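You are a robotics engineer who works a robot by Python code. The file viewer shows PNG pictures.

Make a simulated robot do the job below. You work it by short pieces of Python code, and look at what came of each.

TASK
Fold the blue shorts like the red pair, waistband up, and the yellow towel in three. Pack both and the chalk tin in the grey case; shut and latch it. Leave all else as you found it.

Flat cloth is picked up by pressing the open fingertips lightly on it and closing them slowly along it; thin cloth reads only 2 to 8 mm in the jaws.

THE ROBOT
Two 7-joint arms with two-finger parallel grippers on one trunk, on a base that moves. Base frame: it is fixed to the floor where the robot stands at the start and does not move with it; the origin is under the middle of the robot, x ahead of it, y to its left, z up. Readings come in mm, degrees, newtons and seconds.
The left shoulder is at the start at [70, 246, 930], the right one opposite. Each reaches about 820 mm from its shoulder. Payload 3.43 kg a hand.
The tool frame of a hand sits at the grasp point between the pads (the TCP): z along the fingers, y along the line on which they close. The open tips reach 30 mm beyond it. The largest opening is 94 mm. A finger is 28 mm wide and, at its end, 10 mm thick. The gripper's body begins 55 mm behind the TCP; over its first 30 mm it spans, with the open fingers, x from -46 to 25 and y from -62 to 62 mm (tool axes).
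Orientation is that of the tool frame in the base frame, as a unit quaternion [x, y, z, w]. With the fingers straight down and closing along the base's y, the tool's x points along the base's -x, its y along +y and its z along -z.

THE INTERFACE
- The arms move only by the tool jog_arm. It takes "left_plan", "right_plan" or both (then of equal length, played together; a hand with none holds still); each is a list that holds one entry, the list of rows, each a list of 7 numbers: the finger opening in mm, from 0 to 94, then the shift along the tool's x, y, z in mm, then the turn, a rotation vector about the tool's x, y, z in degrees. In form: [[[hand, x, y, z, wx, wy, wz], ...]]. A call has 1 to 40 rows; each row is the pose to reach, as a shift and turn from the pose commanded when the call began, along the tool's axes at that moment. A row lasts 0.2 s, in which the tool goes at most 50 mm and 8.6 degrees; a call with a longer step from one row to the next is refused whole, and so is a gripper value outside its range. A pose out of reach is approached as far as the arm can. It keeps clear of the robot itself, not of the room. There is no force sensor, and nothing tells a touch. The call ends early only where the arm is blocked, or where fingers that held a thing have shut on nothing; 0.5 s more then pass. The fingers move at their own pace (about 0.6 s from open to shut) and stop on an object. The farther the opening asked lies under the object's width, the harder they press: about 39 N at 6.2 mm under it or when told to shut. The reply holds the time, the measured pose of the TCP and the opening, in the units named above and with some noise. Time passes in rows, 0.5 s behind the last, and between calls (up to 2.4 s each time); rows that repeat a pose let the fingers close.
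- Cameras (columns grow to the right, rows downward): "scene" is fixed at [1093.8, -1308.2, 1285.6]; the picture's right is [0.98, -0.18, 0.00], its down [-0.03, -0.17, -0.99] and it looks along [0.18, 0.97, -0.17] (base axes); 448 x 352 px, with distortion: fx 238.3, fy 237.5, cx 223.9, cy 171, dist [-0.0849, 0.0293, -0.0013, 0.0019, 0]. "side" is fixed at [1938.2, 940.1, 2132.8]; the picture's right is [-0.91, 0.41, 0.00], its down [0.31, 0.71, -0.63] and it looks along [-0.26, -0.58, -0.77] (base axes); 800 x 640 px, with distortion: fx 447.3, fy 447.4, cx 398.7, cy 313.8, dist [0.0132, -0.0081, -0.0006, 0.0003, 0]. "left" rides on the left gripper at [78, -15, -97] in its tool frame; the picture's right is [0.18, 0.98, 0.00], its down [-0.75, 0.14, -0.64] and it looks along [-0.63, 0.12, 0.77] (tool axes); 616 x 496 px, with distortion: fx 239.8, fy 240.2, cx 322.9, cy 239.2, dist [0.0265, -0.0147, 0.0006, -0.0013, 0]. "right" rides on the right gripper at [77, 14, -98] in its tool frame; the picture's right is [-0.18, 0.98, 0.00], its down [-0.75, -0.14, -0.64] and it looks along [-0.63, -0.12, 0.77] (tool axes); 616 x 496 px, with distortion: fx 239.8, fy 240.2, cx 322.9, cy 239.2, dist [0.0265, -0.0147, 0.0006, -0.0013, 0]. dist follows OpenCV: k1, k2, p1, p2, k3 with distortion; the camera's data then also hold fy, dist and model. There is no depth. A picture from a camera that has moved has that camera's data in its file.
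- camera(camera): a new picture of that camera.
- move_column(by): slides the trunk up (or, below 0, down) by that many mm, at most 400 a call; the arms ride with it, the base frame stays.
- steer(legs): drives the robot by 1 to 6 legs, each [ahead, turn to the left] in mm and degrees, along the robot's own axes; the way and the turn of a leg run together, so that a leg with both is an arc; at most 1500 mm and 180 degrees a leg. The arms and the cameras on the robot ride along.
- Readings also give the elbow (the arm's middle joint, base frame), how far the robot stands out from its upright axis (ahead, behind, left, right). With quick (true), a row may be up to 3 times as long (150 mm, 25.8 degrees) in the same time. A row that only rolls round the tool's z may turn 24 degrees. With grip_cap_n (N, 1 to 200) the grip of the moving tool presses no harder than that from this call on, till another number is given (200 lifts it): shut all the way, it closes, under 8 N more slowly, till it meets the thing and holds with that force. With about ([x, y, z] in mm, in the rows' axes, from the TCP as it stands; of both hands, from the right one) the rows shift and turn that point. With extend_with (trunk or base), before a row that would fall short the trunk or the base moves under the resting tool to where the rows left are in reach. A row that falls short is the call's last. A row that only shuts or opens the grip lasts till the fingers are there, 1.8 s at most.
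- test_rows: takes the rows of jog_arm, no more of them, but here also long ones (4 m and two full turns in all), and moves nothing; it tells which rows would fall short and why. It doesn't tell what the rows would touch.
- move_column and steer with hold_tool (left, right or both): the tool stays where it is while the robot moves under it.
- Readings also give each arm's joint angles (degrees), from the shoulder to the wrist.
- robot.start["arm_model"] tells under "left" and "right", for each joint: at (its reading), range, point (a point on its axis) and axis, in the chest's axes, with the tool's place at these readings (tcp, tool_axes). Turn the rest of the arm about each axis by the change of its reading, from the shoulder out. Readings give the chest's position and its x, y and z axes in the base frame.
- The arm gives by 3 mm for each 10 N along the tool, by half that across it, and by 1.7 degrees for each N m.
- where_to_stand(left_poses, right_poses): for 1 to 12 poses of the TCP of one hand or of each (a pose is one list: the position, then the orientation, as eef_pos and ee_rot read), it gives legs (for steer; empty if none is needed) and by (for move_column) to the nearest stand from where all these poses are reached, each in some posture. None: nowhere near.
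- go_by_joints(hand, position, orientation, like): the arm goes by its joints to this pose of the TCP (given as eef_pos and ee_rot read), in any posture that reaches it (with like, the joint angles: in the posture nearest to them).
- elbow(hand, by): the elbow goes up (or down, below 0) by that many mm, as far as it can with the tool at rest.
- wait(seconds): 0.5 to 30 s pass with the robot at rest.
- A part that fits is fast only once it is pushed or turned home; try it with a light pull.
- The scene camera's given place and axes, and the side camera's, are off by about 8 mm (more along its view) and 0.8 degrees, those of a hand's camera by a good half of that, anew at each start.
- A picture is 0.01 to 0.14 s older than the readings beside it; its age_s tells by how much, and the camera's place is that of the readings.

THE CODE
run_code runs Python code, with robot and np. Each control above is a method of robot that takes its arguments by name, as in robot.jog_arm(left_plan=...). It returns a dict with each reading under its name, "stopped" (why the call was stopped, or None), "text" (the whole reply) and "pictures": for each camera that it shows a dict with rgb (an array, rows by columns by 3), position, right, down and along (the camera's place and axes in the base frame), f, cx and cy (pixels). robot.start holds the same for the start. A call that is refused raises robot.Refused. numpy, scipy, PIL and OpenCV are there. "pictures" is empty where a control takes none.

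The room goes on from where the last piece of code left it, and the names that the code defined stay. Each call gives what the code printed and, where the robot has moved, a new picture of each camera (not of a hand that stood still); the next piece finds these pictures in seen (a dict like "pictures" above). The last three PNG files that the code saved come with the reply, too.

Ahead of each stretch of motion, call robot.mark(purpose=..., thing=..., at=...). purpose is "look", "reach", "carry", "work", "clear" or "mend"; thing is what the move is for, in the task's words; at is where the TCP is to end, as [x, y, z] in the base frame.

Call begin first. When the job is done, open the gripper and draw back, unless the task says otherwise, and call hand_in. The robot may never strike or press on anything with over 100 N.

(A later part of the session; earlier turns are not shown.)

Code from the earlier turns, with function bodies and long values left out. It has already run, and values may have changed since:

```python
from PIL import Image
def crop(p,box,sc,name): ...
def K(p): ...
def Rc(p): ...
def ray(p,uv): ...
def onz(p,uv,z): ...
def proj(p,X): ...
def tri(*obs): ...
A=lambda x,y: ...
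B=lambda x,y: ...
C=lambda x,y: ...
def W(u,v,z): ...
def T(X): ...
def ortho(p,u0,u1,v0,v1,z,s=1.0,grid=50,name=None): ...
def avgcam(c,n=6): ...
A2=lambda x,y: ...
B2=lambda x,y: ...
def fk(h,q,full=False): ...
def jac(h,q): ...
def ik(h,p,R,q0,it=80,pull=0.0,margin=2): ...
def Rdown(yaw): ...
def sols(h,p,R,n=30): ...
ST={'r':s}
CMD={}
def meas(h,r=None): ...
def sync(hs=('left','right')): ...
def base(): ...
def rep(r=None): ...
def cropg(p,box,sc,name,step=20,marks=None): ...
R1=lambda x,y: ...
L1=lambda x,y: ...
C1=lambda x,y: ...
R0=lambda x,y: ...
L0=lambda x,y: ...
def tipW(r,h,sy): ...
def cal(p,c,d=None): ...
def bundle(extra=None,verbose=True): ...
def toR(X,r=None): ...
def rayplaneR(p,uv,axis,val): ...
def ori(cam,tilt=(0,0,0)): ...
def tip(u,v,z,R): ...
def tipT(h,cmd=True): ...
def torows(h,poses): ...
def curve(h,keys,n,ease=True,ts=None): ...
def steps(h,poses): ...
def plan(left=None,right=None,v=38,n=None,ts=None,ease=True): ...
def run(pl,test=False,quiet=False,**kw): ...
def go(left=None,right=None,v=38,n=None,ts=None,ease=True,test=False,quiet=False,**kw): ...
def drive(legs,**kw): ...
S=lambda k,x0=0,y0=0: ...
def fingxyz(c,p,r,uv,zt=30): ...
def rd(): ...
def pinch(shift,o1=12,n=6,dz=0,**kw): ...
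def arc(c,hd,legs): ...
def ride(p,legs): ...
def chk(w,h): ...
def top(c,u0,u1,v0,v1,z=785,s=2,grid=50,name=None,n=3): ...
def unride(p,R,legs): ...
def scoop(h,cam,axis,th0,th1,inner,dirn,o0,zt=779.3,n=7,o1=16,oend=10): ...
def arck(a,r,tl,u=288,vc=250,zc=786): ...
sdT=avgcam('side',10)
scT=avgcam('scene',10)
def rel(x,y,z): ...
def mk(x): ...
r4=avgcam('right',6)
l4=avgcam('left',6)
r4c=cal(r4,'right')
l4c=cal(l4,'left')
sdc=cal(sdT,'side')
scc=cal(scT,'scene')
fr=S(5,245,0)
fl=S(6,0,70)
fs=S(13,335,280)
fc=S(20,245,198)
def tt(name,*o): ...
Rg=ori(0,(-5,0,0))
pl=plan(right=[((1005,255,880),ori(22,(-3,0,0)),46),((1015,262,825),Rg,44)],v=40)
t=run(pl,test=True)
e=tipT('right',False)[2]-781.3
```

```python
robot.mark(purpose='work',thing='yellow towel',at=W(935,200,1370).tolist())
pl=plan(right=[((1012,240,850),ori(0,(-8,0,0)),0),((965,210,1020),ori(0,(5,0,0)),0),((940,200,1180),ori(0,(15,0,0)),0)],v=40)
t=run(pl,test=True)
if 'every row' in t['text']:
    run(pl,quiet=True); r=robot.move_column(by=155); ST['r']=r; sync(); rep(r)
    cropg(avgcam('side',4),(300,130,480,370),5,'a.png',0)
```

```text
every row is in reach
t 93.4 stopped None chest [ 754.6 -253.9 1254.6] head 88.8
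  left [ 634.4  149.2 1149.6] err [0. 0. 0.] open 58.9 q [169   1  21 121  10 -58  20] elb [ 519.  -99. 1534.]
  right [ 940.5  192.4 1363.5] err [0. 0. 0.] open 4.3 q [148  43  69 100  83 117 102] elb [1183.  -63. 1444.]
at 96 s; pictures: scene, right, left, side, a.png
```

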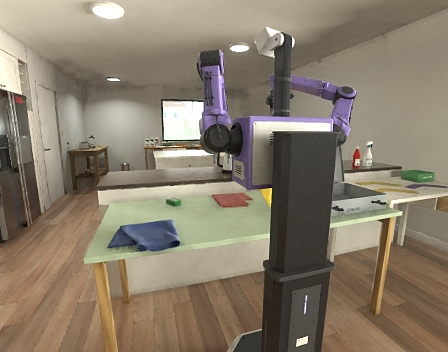

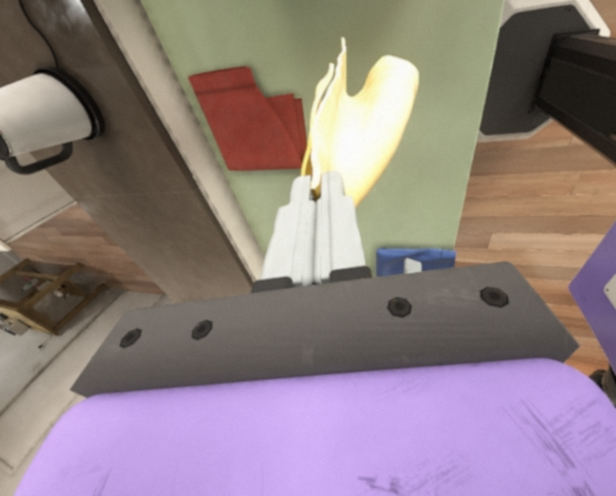

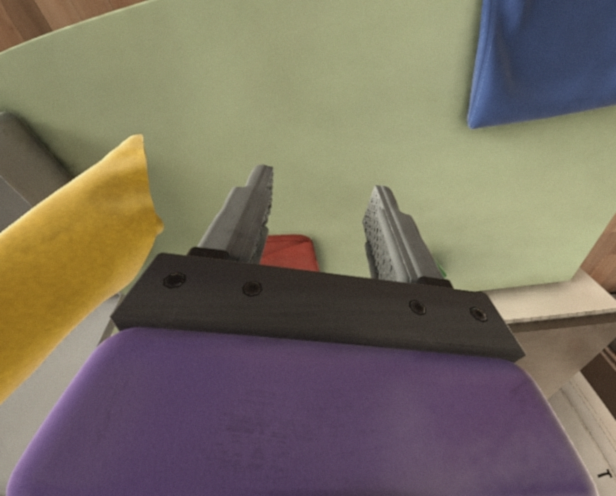

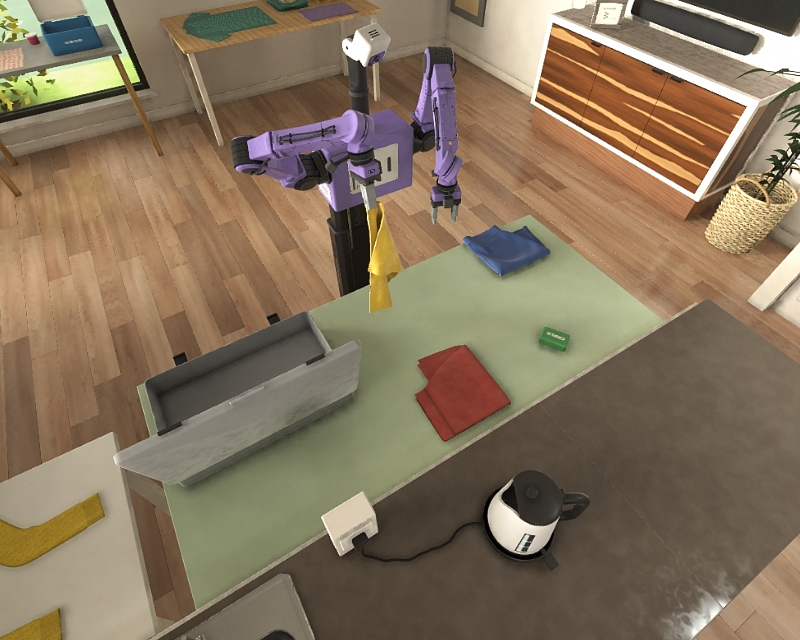

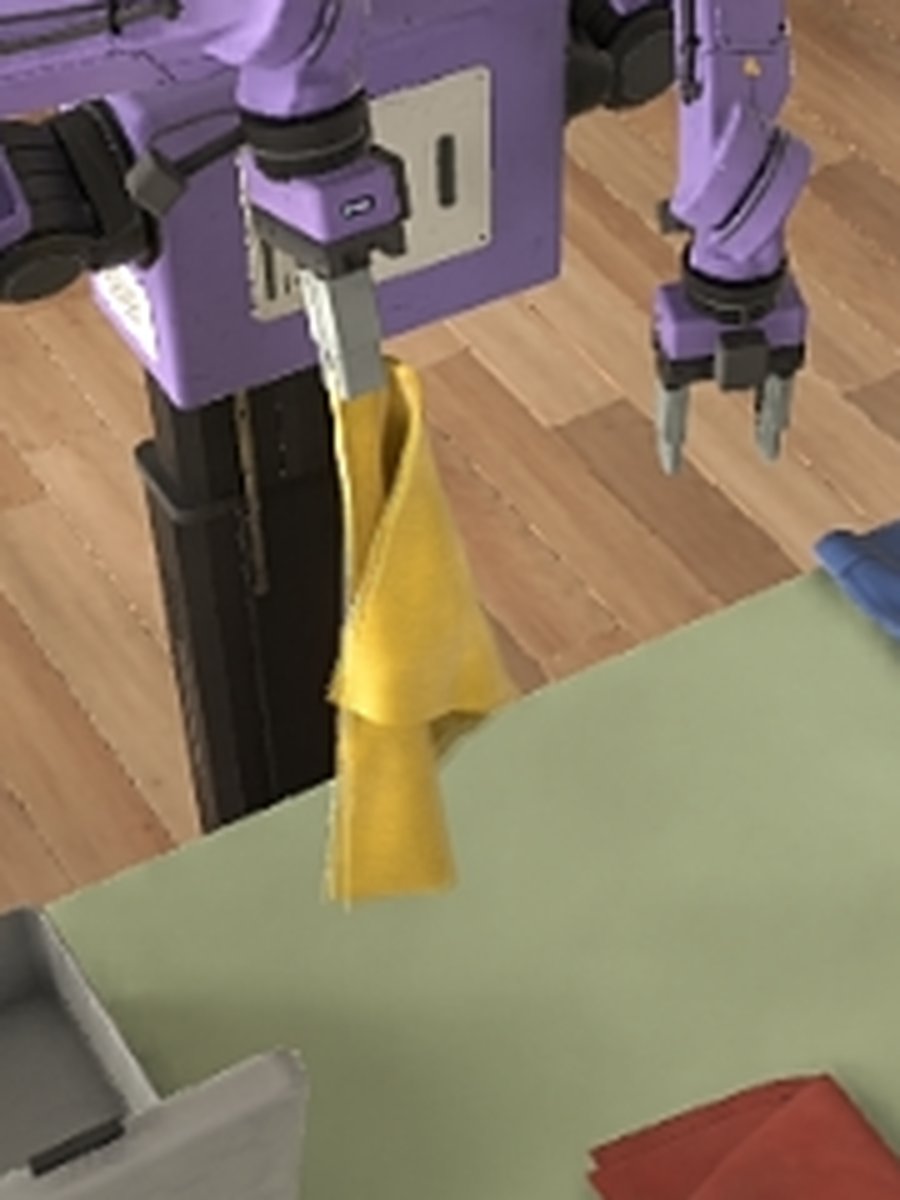

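```python
r5=avgcam('right',3); sd5=avgcam('side',4); l5=avgcam('left',3); sc5=avgcam('scene',3)
cropg(r5,(270,20,440,220),6,'a.png',0); cropg(sd5,(350,190,420,320),9,'b.png',0); cropg(l5,(0,100,200,420),3.5,'c.png',0)
print(ST['r']['time'])
```

```text
93.4
at 97 s; pictures: a.png, b.png, c.png
```

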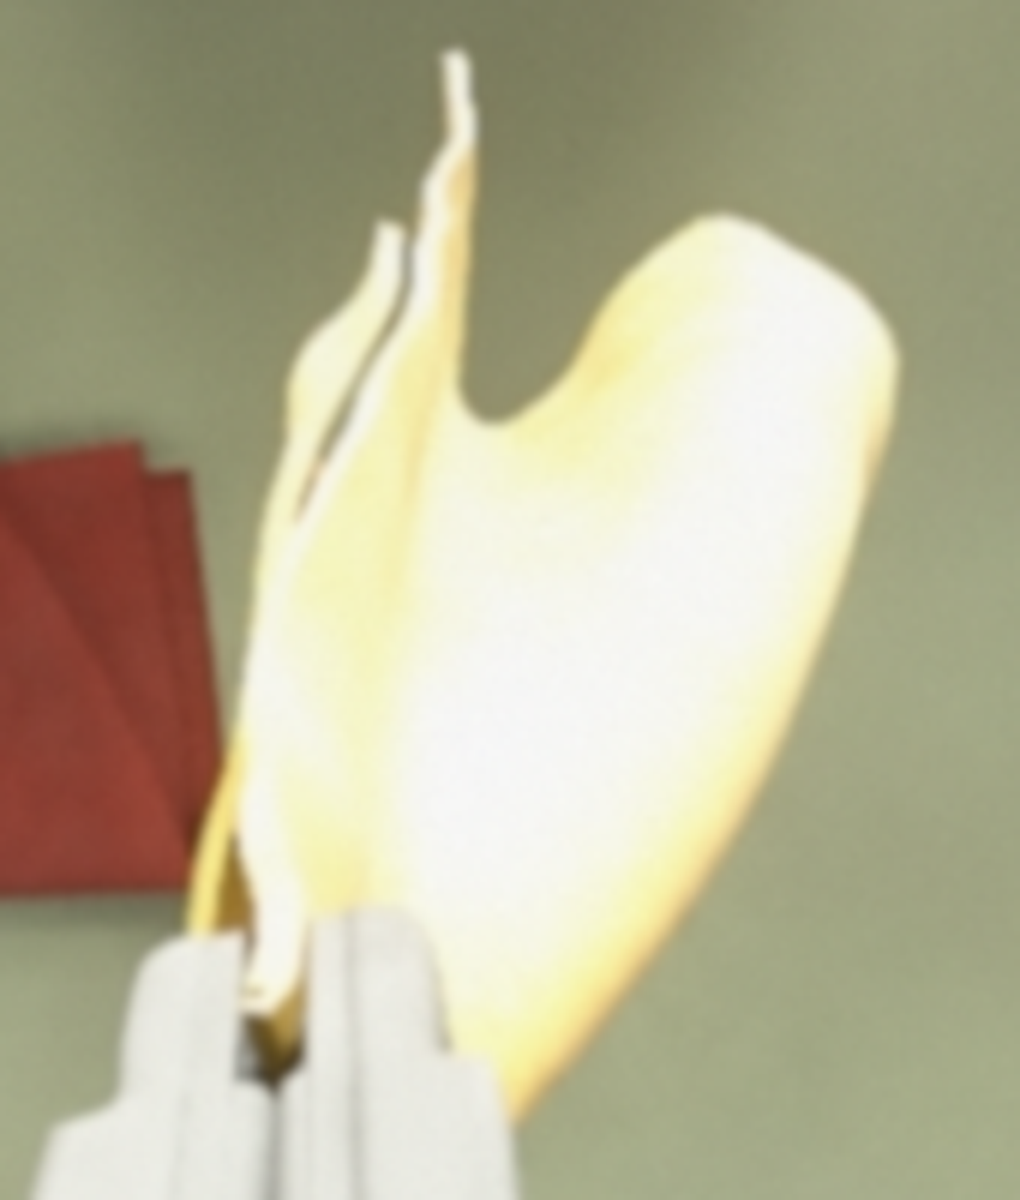

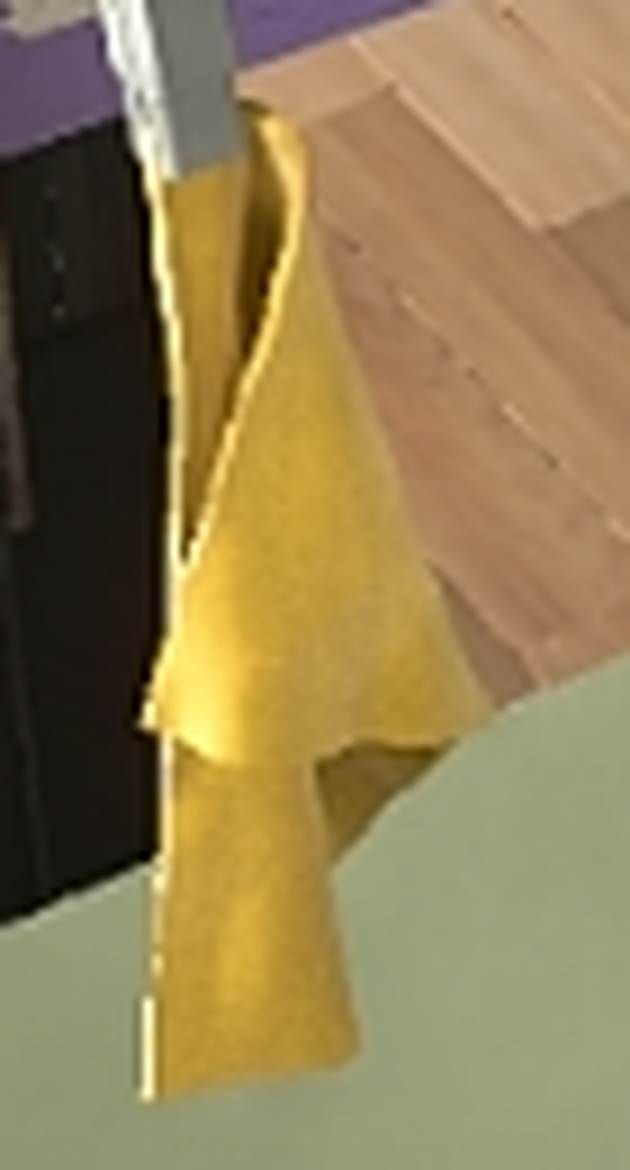

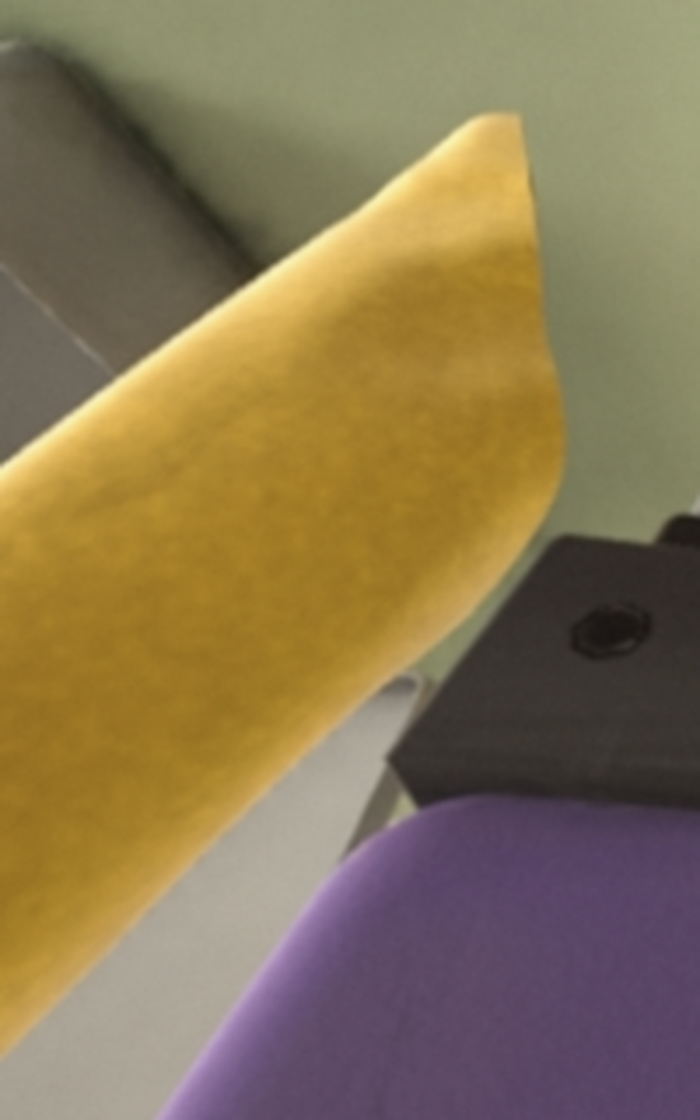

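```python
r5c=cal(r5,'right'); sd5c=cal(sd5,'side'); l5c=cal(l5,'left')
fr=S(6,270,20); fs=S(9,350,190); fl=S(3.5,0,100)
g=tipT('right',False); print('grip',g)
c4=tt('C4',(r5c,fr(390,222)),(sd5c,fs(143,722))); c2=tt('C2',(r5c,fr(455,52)),(sd5c,fs(150,1100)))
print(np.linalg.norm(c4-g),np.linalg.norm(c2-g))
tt('bulge',(r5c,fr(295,370)),(sd5c,fs(235,765)))
for z in(820,840,860,880): print('C3?',T(onz(l5c,fl(519,114),z)),(proj(sd5c,onz(l5c,fl(519,114),z))[0]+.5-[350,190])*9,(proj(r5c,onz(l5c,fl(519,114),z))[0]+.5-[270,20])*6)
for z in(1300,1250,1200,1150,1100,1050,1000,950): print(z,(proj(sd5c,W(*(g+(c2-g)*(g[2]-z)/(g[2]-c2[2]))))[0]+.5-[350,190])*9)
```

```text
grip [ 940.4  200.1 1334.5]
C4 [ 992.  229. 1131.] [0.9, 0.9]
C2 [1012.1  247.7  952.9] [1.2, 1.2]
211.87692741070802 391.1384520441819
bulge [ 970.4  254.8 1120. ] [1.5, 1.5]
C3? [929.7 141.9 820. ] [ 217.5 1057.9] [857.9 280.7]
C3? [915.4 138.6 840. ] [ 240.6 1009.6] [866.6 339.3]
C3? [901.2 135.3 860. ] [264.  960.8] [875.5 399.4]
C3? [887.  132.1 880. ] [287.7 911.4] [884.6 461. ]
1300 [193.7 260.3]
1250 [186.  398.7]
1200 [178.6 530.6]
1150 [171.6 656.4]
1100 [164.9 776.6]
1050 [158.5 891.4]
1000 [ 152.4 1001.4]
950 [ 146.5 1106.7]
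at 97 s; pictures: none, as the robot has not moved
```

```python
def orip(yaw,pitch,camtop):
    a=np.radians(yaw); return ori(yaw+(0 if camtop else 180),pitch*np.array([np.sin(a),-np.cos(a),0]))
robot.mark(purpose='work',thing='yellow towel',at=W(950,235,1345).tolist())
pl=plan(right=[((970,255,1335),orip(45,70,True),0)],left=[((740,180,1095),orip(15,65,False),60)],v=40)
print(len(pl['left']))
t=run(pl,test=True)
if 'every row' in t['text']:
    run(pl); cropg(avgcam('side',3),(320,130,480,350),5,'a.png',0)
```

```text
13
every row is in reach
t 100.2 stopped None chest [ 754.7 -254.  1254.4] head 88.8
  left [ 713.1  172.3 1108.2] err [-0.7 -0.7  0.5] open 58.9 q [113  62  53 131 -40 -11 -51] elb [ 268.  -23. 1300.]
  right [ 950.2  234.9 1345.9] err [ 0.1 -0.2  0.6] open 4.3 q [160  21  50 116  44 114  77] elb [1085.  -77. 1510.]
at 102 s; pictures: scene, right, left, side, a.png
```

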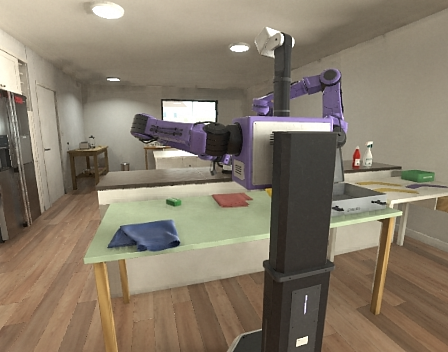

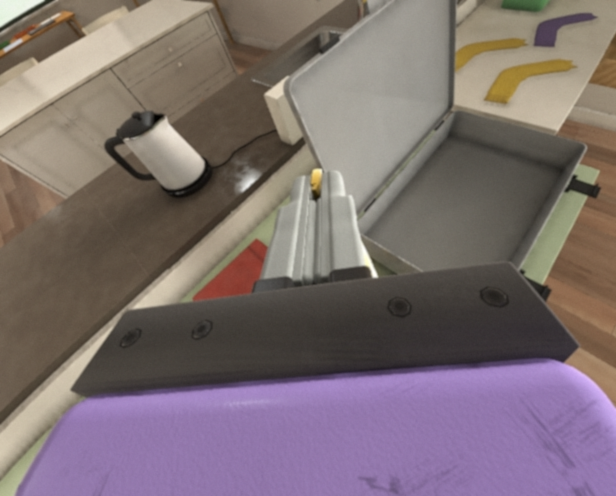

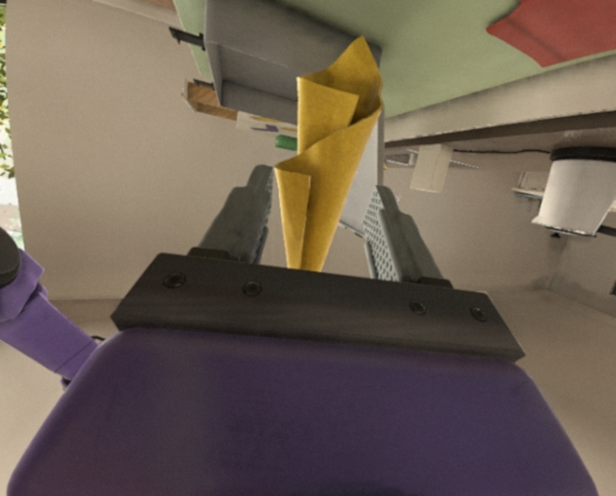

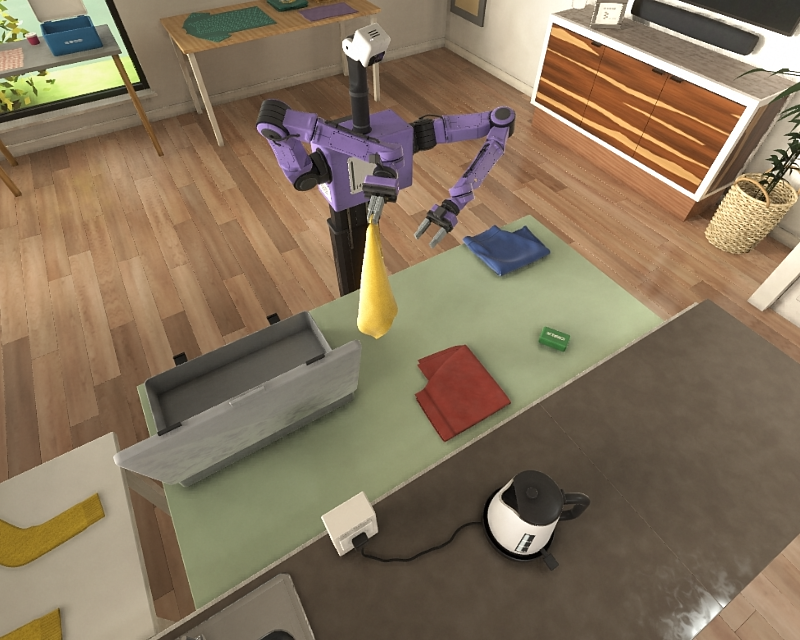

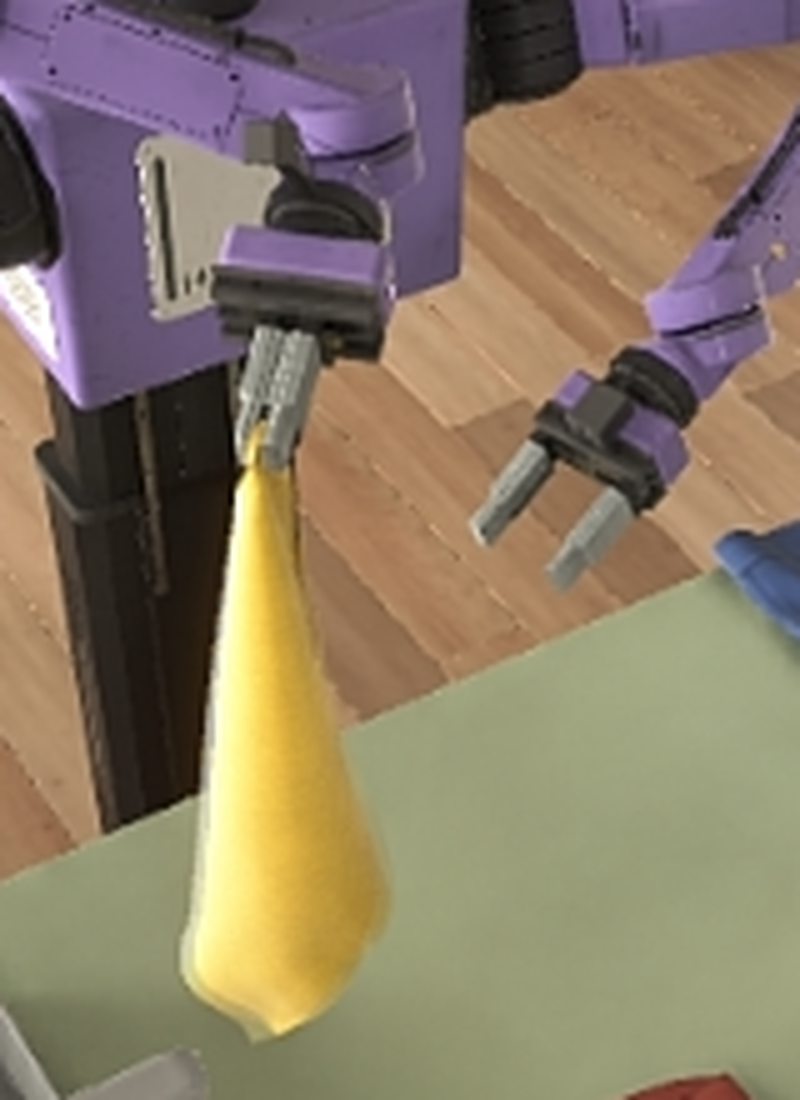

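```python
l6=avgcam('left',4); rS6=ST['r']; l6c=cal(l6,'left'); sc6=avgcam('scene',4)
cropg(l6,(240,20,420,280),5,'a.png',0); cropg(sc6,(230,100,380,220),8,'b.png',0)
g=tipT('right',False)
for uv in[(310,175),(275,167),(358,96),(362,37)]:
    o,d=ray(l6c,uv); print(uv,[ (T(o+d*t).round(),int(np.linalg.norm(T(o+d*t)-g))) for t in(280,310,340,370)])
```

```text
(310, 175) [(array([ 864.,  206., 1083.]), 278), (array([ 892.,  215., 1083.]), 267), (array([ 921.,  224., 1083.]), 259), (array([ 950.,  233., 1083.]), 254)]
(275, 167) [(array([ 873.,  168., 1081.]), 286), (array([ 902.,  173., 1081.]), 276), (array([ 932.,  178., 1080.]), 269), (array([ 961.,  183., 1080.]), 265)]
(358, 96) [(array([ 839.,  236., 1000.]), 360), (array([865., 248., 992.]), 359), (array([891., 260., 983.]), 361), (array([917., 272., 974.]), 365)]
(362, 37) [(array([827., 224., 959.]), 403), (array([852., 234., 946.]), 407), (array([876., 245., 933.]), 413), (array([901., 256., 920.]), 421)]
at 106 s; pictures: a.png, b.png
```

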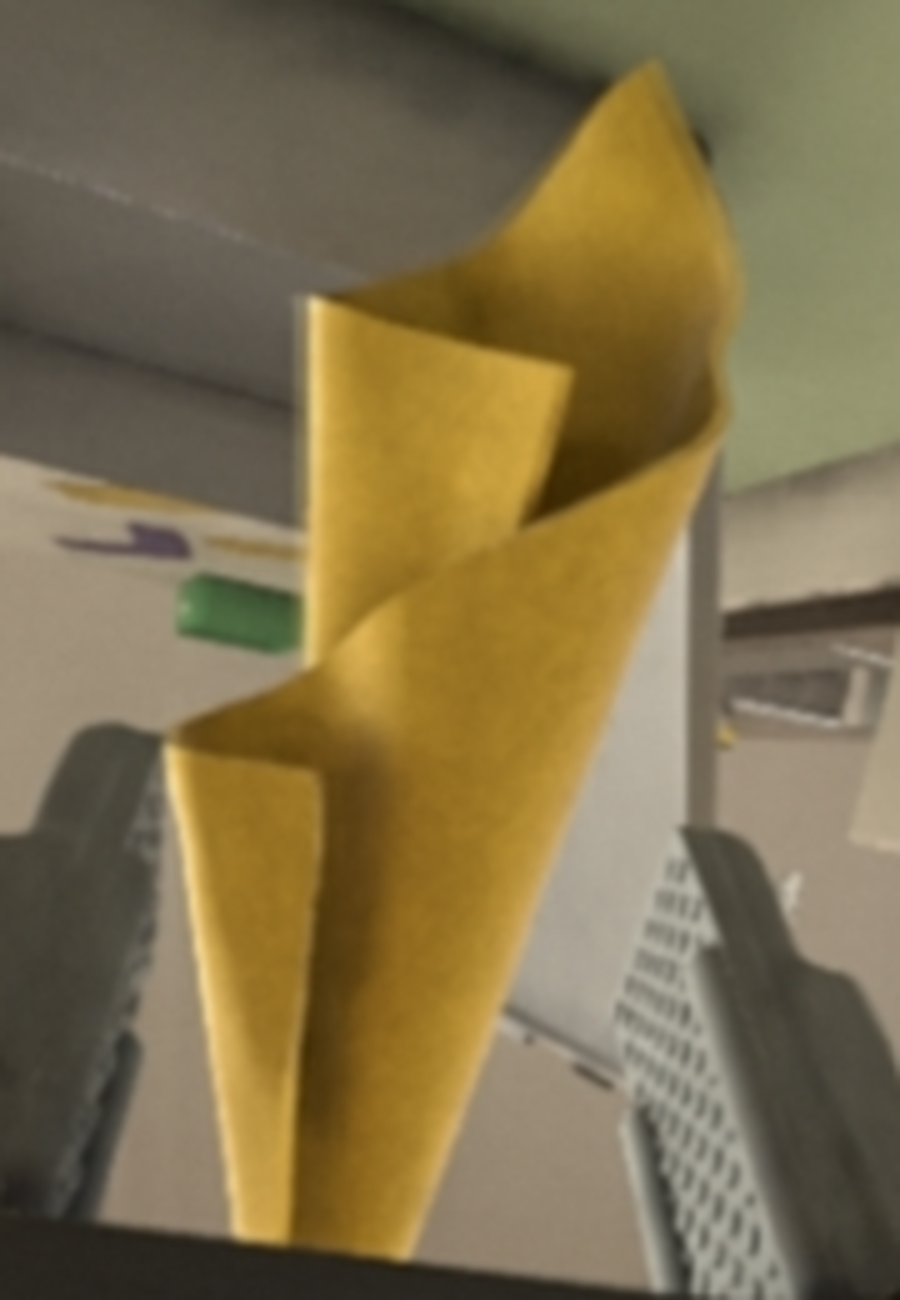

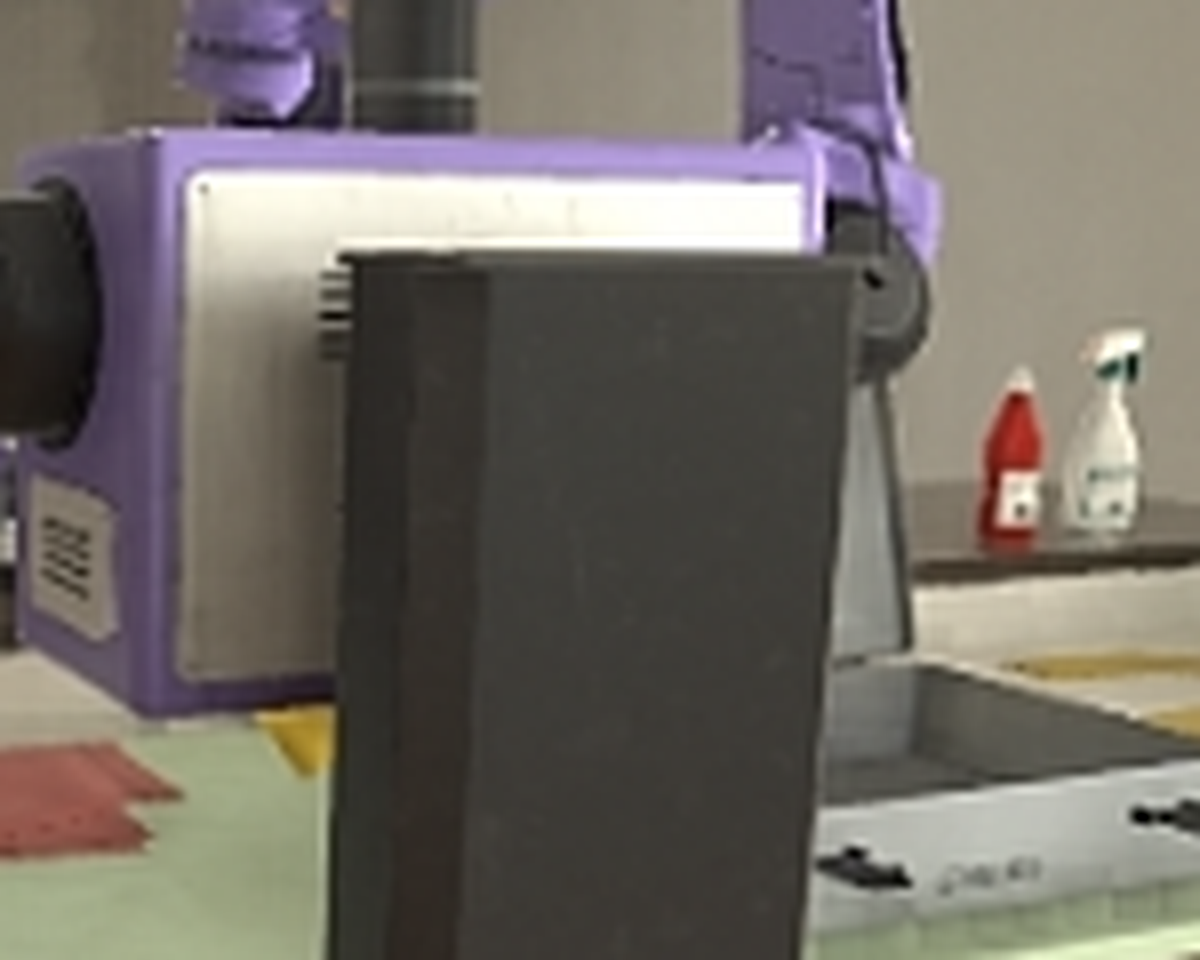

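```python
l6=avgcam('left',1); l6c=cal(l6,'left')
a=cropg(l6,(240,20,420,280),4,'a.png',0)
robot.mark(purpose='reach',thing='yellow towel',at=W(785,245,1108).tolist())
go(left=[((812,240,1095),orip(-8,65,False),60)],v=30)
l7=avgcam('left',2); l7c=cal(l7,'left')
b=cropg(l7,(200,10,440,270),4,'b.png',0)
Image.fromarray(np.hstack([a,b])).save('a.png'); cropg(avgcam('side',3),(340,190,460,350),6,'b.png',0);
```

```text
t 107.1 stopped None chest [ 754.1 -254.2 1254.4] head 88.8
  left [ 784.3  243.2 1108.9] err [-0.7 -0.6  1.2] open 58.9 q [ 91  40  79  96 -14 -48 -64] elb [ 352.   66. 1251.]
  right [ 949.6  235.  1345.7] err [-0.5 -0.1  0.4] open 4.3 q [160  20  49 116  44 115  77] elb [1084.  -77. 1510.]
at 110 s; pictures: scene, left, side, a.png, b.png
```

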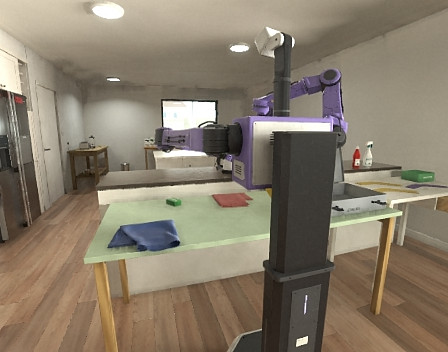

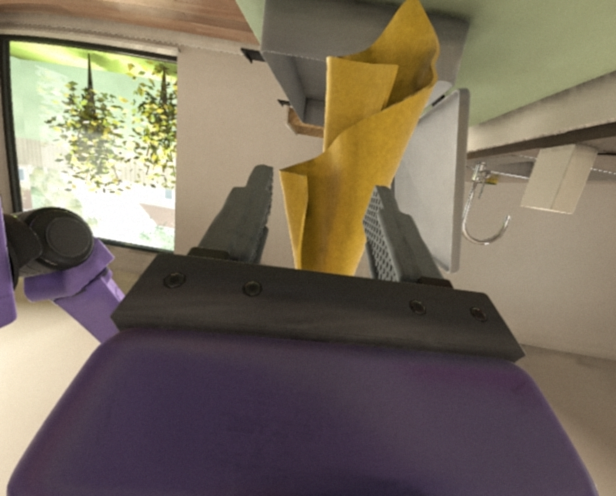

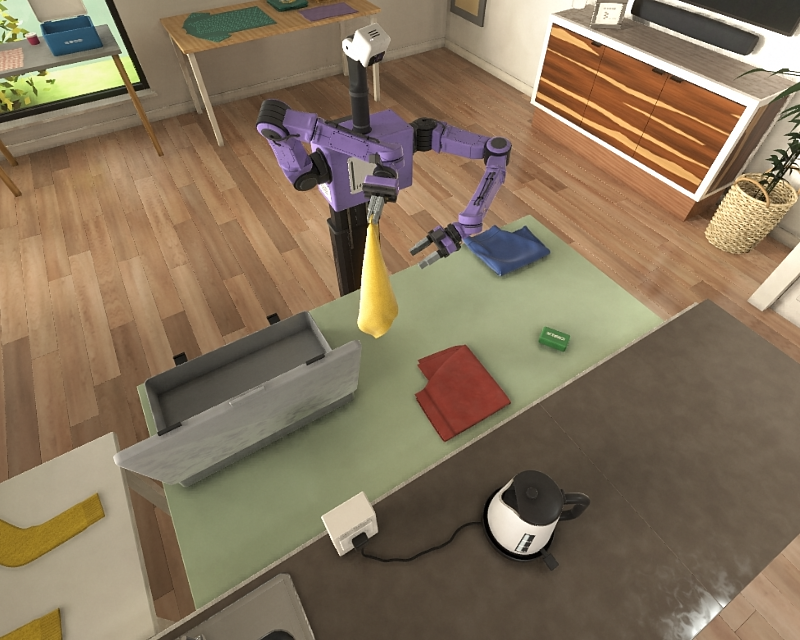

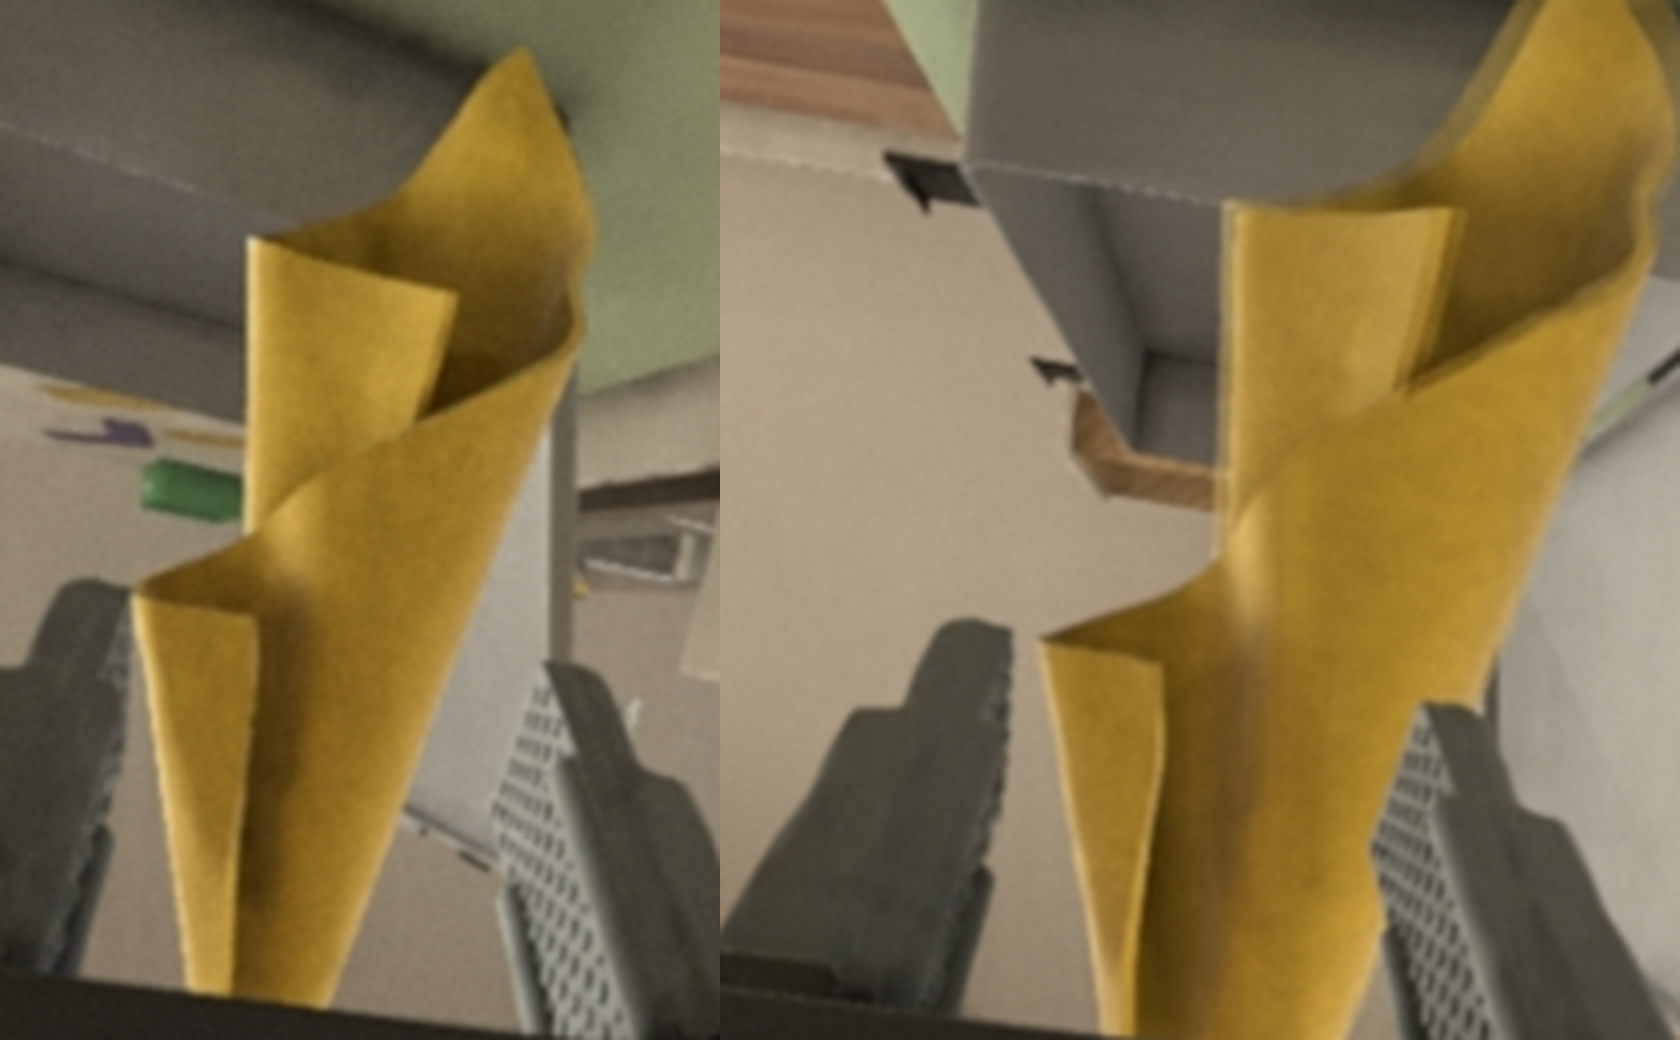

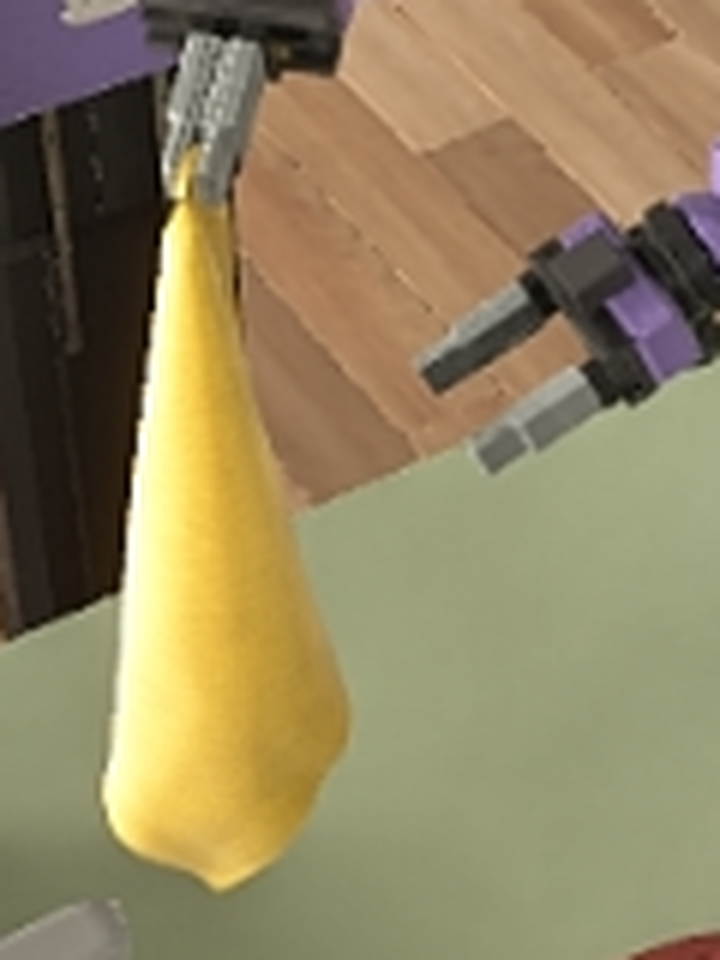

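```python
fa=S(4,240,20); fb=lambda x,y:S(4,200,10)(x-720,y)
g=tipT('right',False)
for n,a,b in[('C4',(254,617),(1163,662)),('bend',(134,595),(1040,640)),('panel bump',(262,530),(1215,562)),('C2',(459,294),(1460,208)),('bend2',(249,238),(1228,205)),('side',(582,340),(1650,260)),('C3',(525,46),None)]:
    if b: x=tt(n,(l6c,fa(*a)),(l7c,fb(*b))); print('   from grip',np.linalg.norm(x-g))
# the short edge further up: intersect the ray of view 1 with the plane of the edge in view 2
def edgept(pa,uv,pb,e0,e1):
    o,d=ray(pa,uv); ob,d0=ray(pb,e0); _,d1=ray(pb,e1); n=np.cross(d0,d1); return T(o+d*((ob-o)@n)/(d@n))
for uv in[(257,680),(250,770),(240,880),(233,980)]: print(edgept(l6c,fa(*uv),l7c,fb(1163,740),fb(1135,1030)))
```

```text
C4 [ 929.9  216.5 1082.7] [0.0, 0.0]
   from grip 258.76906932330274
bend [ 948.6  178.  1082.7] [0.2, 0.2]
   from grip 265.1031803037934
panel bump [ 962.7  224.1 1051.5] [0.1, 0.1]
   from grip 285.7451267279969
C2 [927.2 270.6 967.7] [0.9, 0.9]
   from grip 370.55066344298973
bend2 [980.9 209.8 953.9] [0.7, 0.7]
   from grip 384.4055295578145
side [921.8 316.9 972.3] [0.4, 0.4]
   from grip 371.53604234187134
[ 927.4  220.1 1103.6]
[ 926.7  222.1 1135.4]
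[ 927.3  224.7 1176.8]
[ 925.6  227.3 1216. ]
at 110 s; pictures: none, as the robot has not moved
```

```python
RL=orip(-12,85,False)
robot.mark(purpose='reach',thing='yellow towel',at=W(880,218,1104).tolist())
pl=plan(right=[((970,255,1335),orip(77,70,True),0)],left=[((905,212,1101),RL,46)],n=12)
t=run(pl,test=True)
if 'every row' in t['text']:
    run(pl)
    ims=[]
    for i in range(4):
        p=robot.camera(camera='left')['pictures']['left']; ims.append(cropg(p,(230,60,430,280),2,'a.png',0))
    l8=p; l8c=cal(p,'left'); Image.fromarray(np.hstack(ims)).save('a.png'); cropg(l8,(220,60,440,280),5,'b.png',0)
    sd8=avgcam('side',2); cropg(sd8,(340,190,460,350),6,'c.png',0)
```

```text
every row is in reach
t 112.7 stopped None chest [ 754.7 -254.  1255.3] head 88.8
  left [ 875.4  218.4 1104.5] err [-0.3  0.2  0.9] open 47.2 q [ 71  27  92  88  -4 -46 -82] elb [ 409.   81. 1169.]
  right [ 963.1  227.9 1345.9] err [-0.5  0.4  0.6] open 4.3 q [154  54  59 134  32  95  63] elb [1221.  -98. 1422.]
at 113 s; pictures: scene, right, left, side, a.png, b.png, c.png
```

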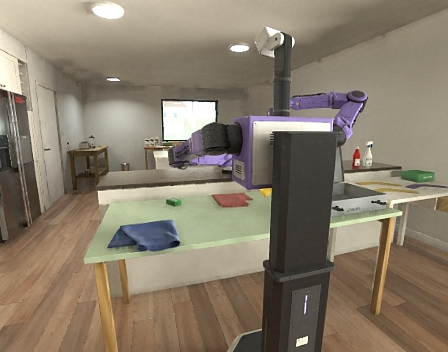

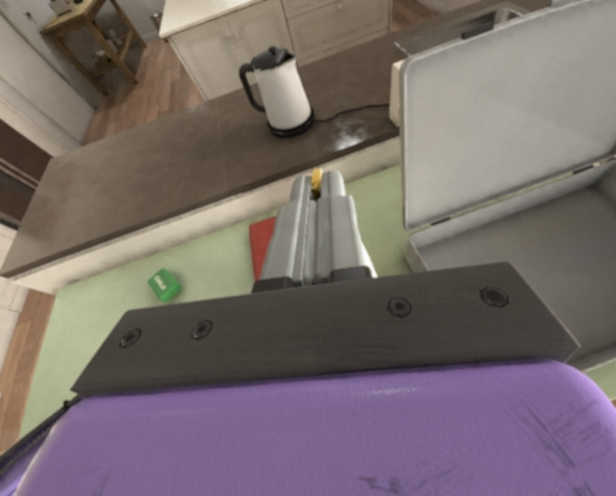

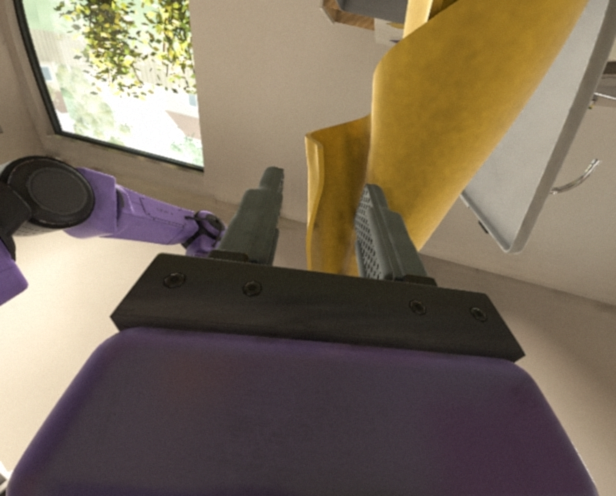

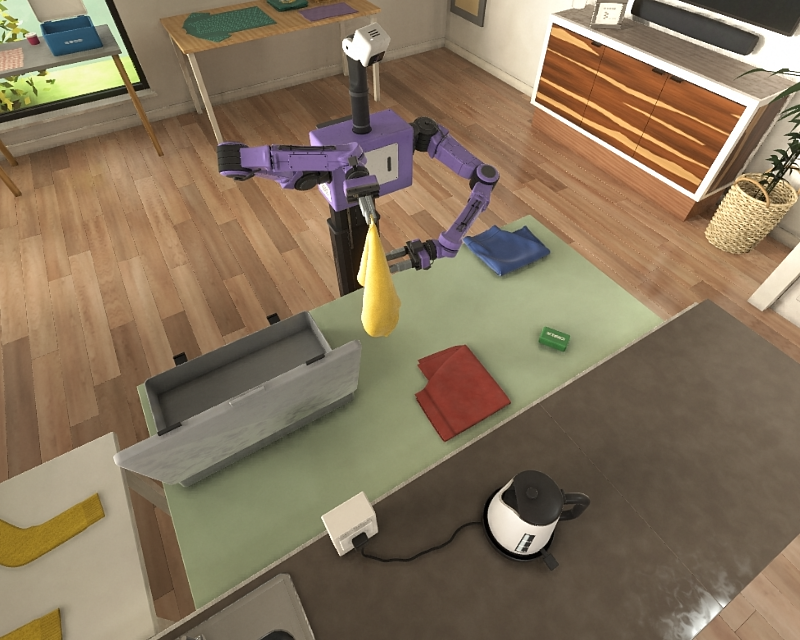

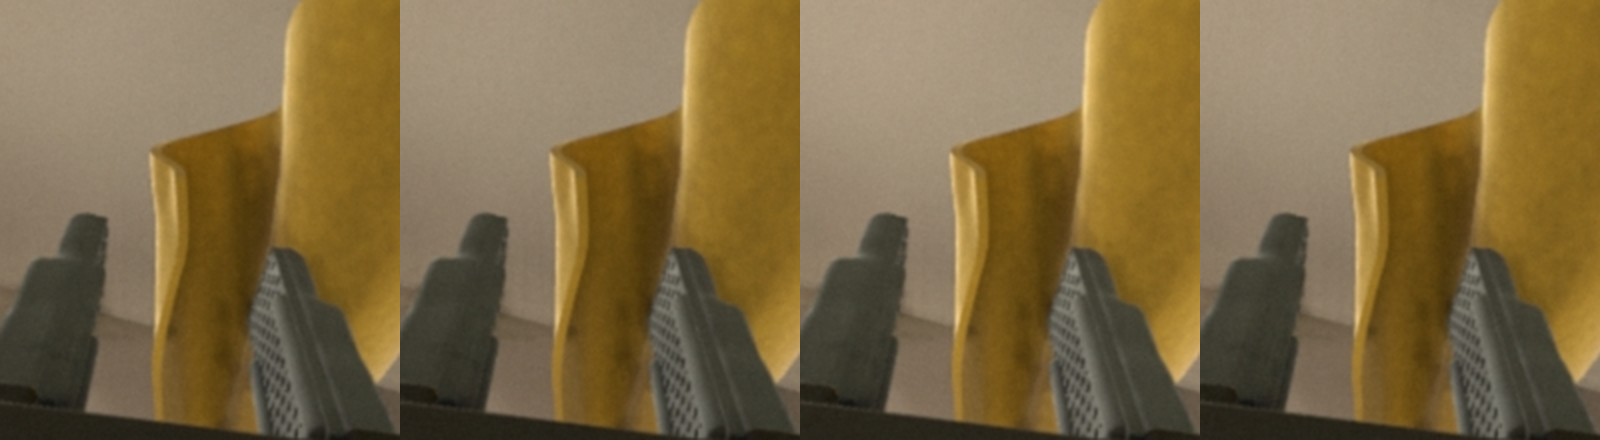

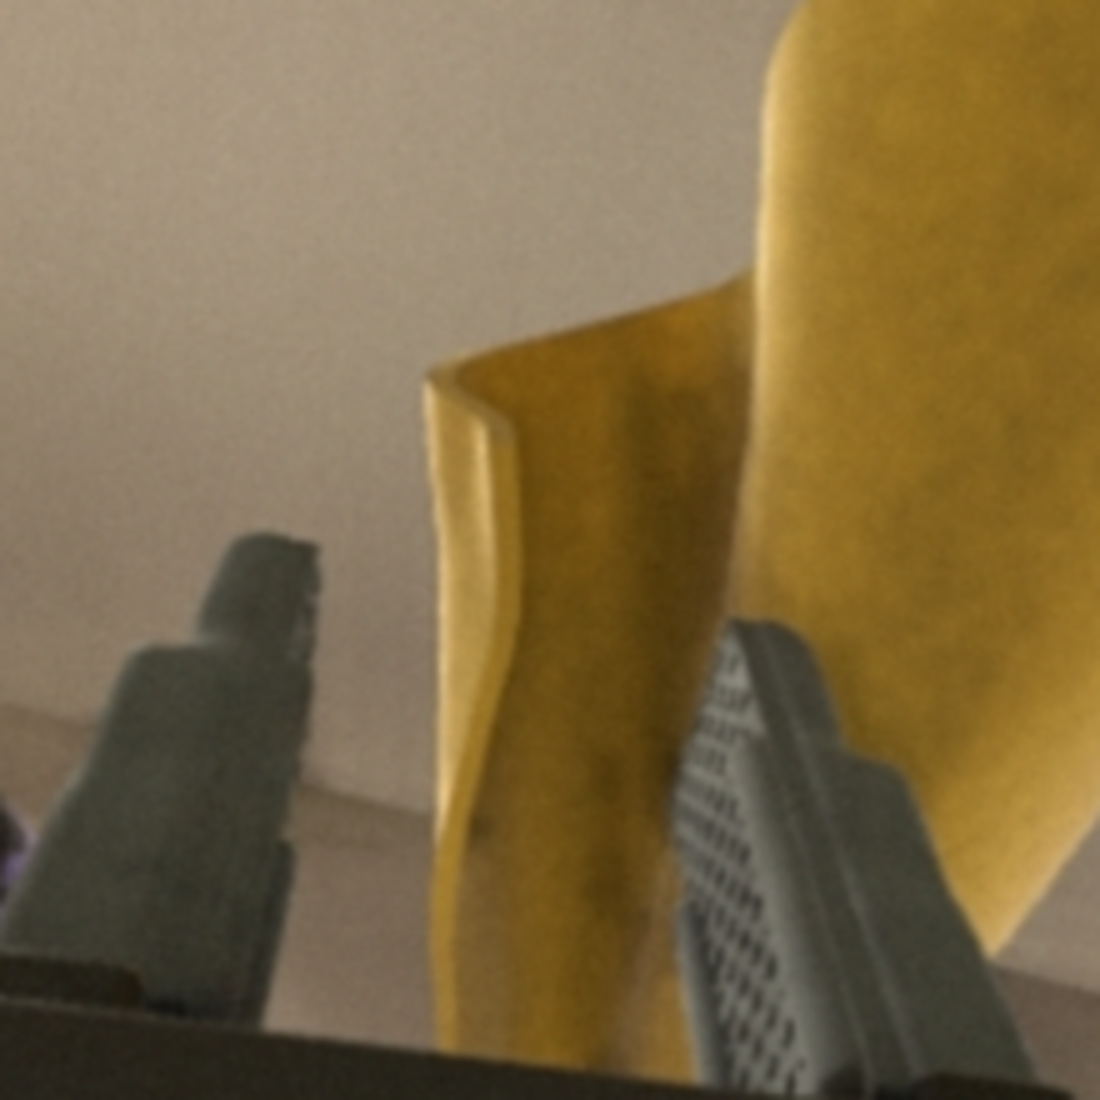

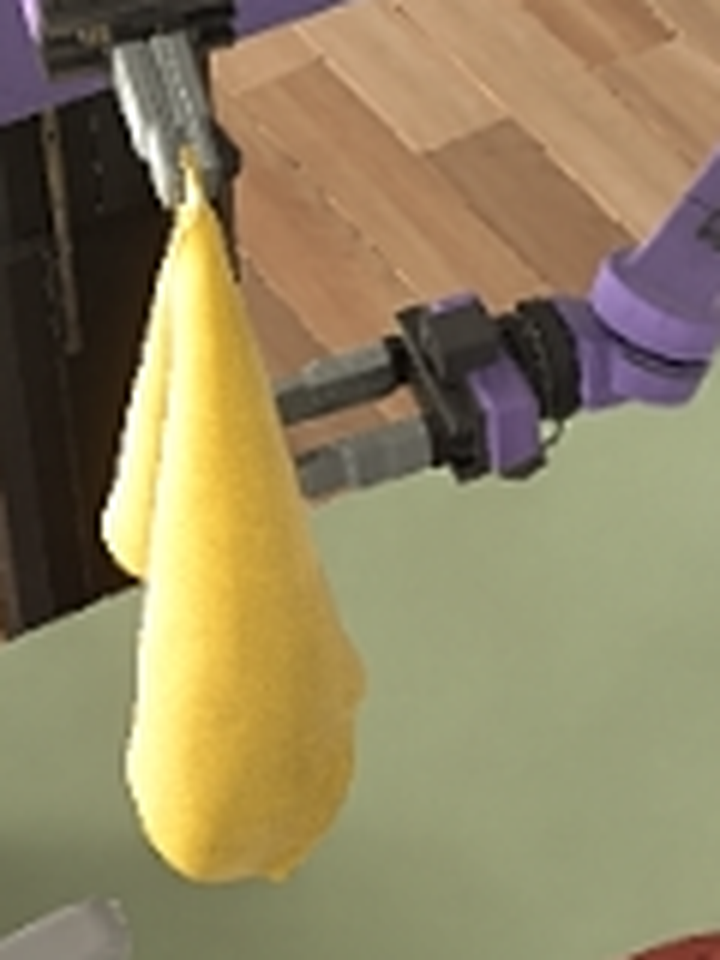

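```python
f8=S(5,220,60); g=tipT('right',False)
tp,tR=meas('left')
for n,uv,z in[('C4',(503,430),1083),('bend',(432,372),1083)]:
    X=onz(l8c,f8(*uv),z); print(n,T(X),np.linalg.norm(T(X)-g),'tool',tR.T@(X-tp))
a=np.radians(32); M=np.array([[np.cos(a),-np.sin(a)],[np.sin(a),np.cos(a)]])
for n,p in[('C4',(929.9,216.5,1082.7)),('bend',(948.6,178,1082.7)),('bump',(962.7,224,1051)),('e',(926.7,222.1,1135.4))]:
    q=np.r_[g[:2]+M@(np.array(p[:2])-[970,255]),p[2]]; print(n,q,(proj(l8c,W(*q))[0]+.5-[220,60])*5,'tool',tR.T@(W(*q)-tp))
```

```text
C4 [ 954.   195.8 1083. ] 260.0909135004829 tool [14.3 -5.6 83.1]
bend [ 980.1  178.  1083. ] 264.4756465210206 tool [ 11.8 -17.5 112.3]
C4 [ 956.   201.5 1082.7] [541.8 434.4] tool [14.5  0.4 83.9]
bend [ 992.2  178.7 1082.7] [452.5 359.6] tool [ 11.  -14.2 124. ]
bump [ 979.8  225.2 1051. ] [758.6 226.5] tool [ 44.4  28.8 104.9]
e [ 950.3  204.5 1135.4] [491.8 756.4] tool [-37.4   2.   73.1]
at 113 s; pictures: none, as the robot has not moved
```

```python
p0,R0_=CMD['left']; tgt=T(p0+R0_@np.array([-3,-7,30+78.])); mid=T(p0+R0_@np.array([-2,-6,30+45.]))
robot.mark(purpose='reach',thing='yellow towel',at=(p0+R0_@np.array([-3,-7,78.])).tolist())
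pl=plan(left=[(mid,RL,40),(tgt,RL,38)],n=6)
e=pl['left'][-1]; pl['left']+=[(e[0],e[1],22.),(e[0],e[1],0.),(e[0],e[1],0.)]
run(pl)
cropg(avgcam('left',2),(220,40,440,280),4,'a.png',0);
```

```text
t 115.5 stopped None chest [ 754.7 -254.  1255.3] head 88.8
  left [ 950.6  194.8 1100.6] err [ 0.1 -0.3  0.8] open 7.0 q [ 71  16  91  84  -7 -37 -84] elb [ 465.   94. 1164.]
  right [ 963.3  227.2 1345.7] err [-0.3 -0.3  0.4] open 4.3 q [154  54  59 134  32  95  63] elb [1222.  -98. 1422.]
at 116 s; pictures: scene, left, side, a.png
```

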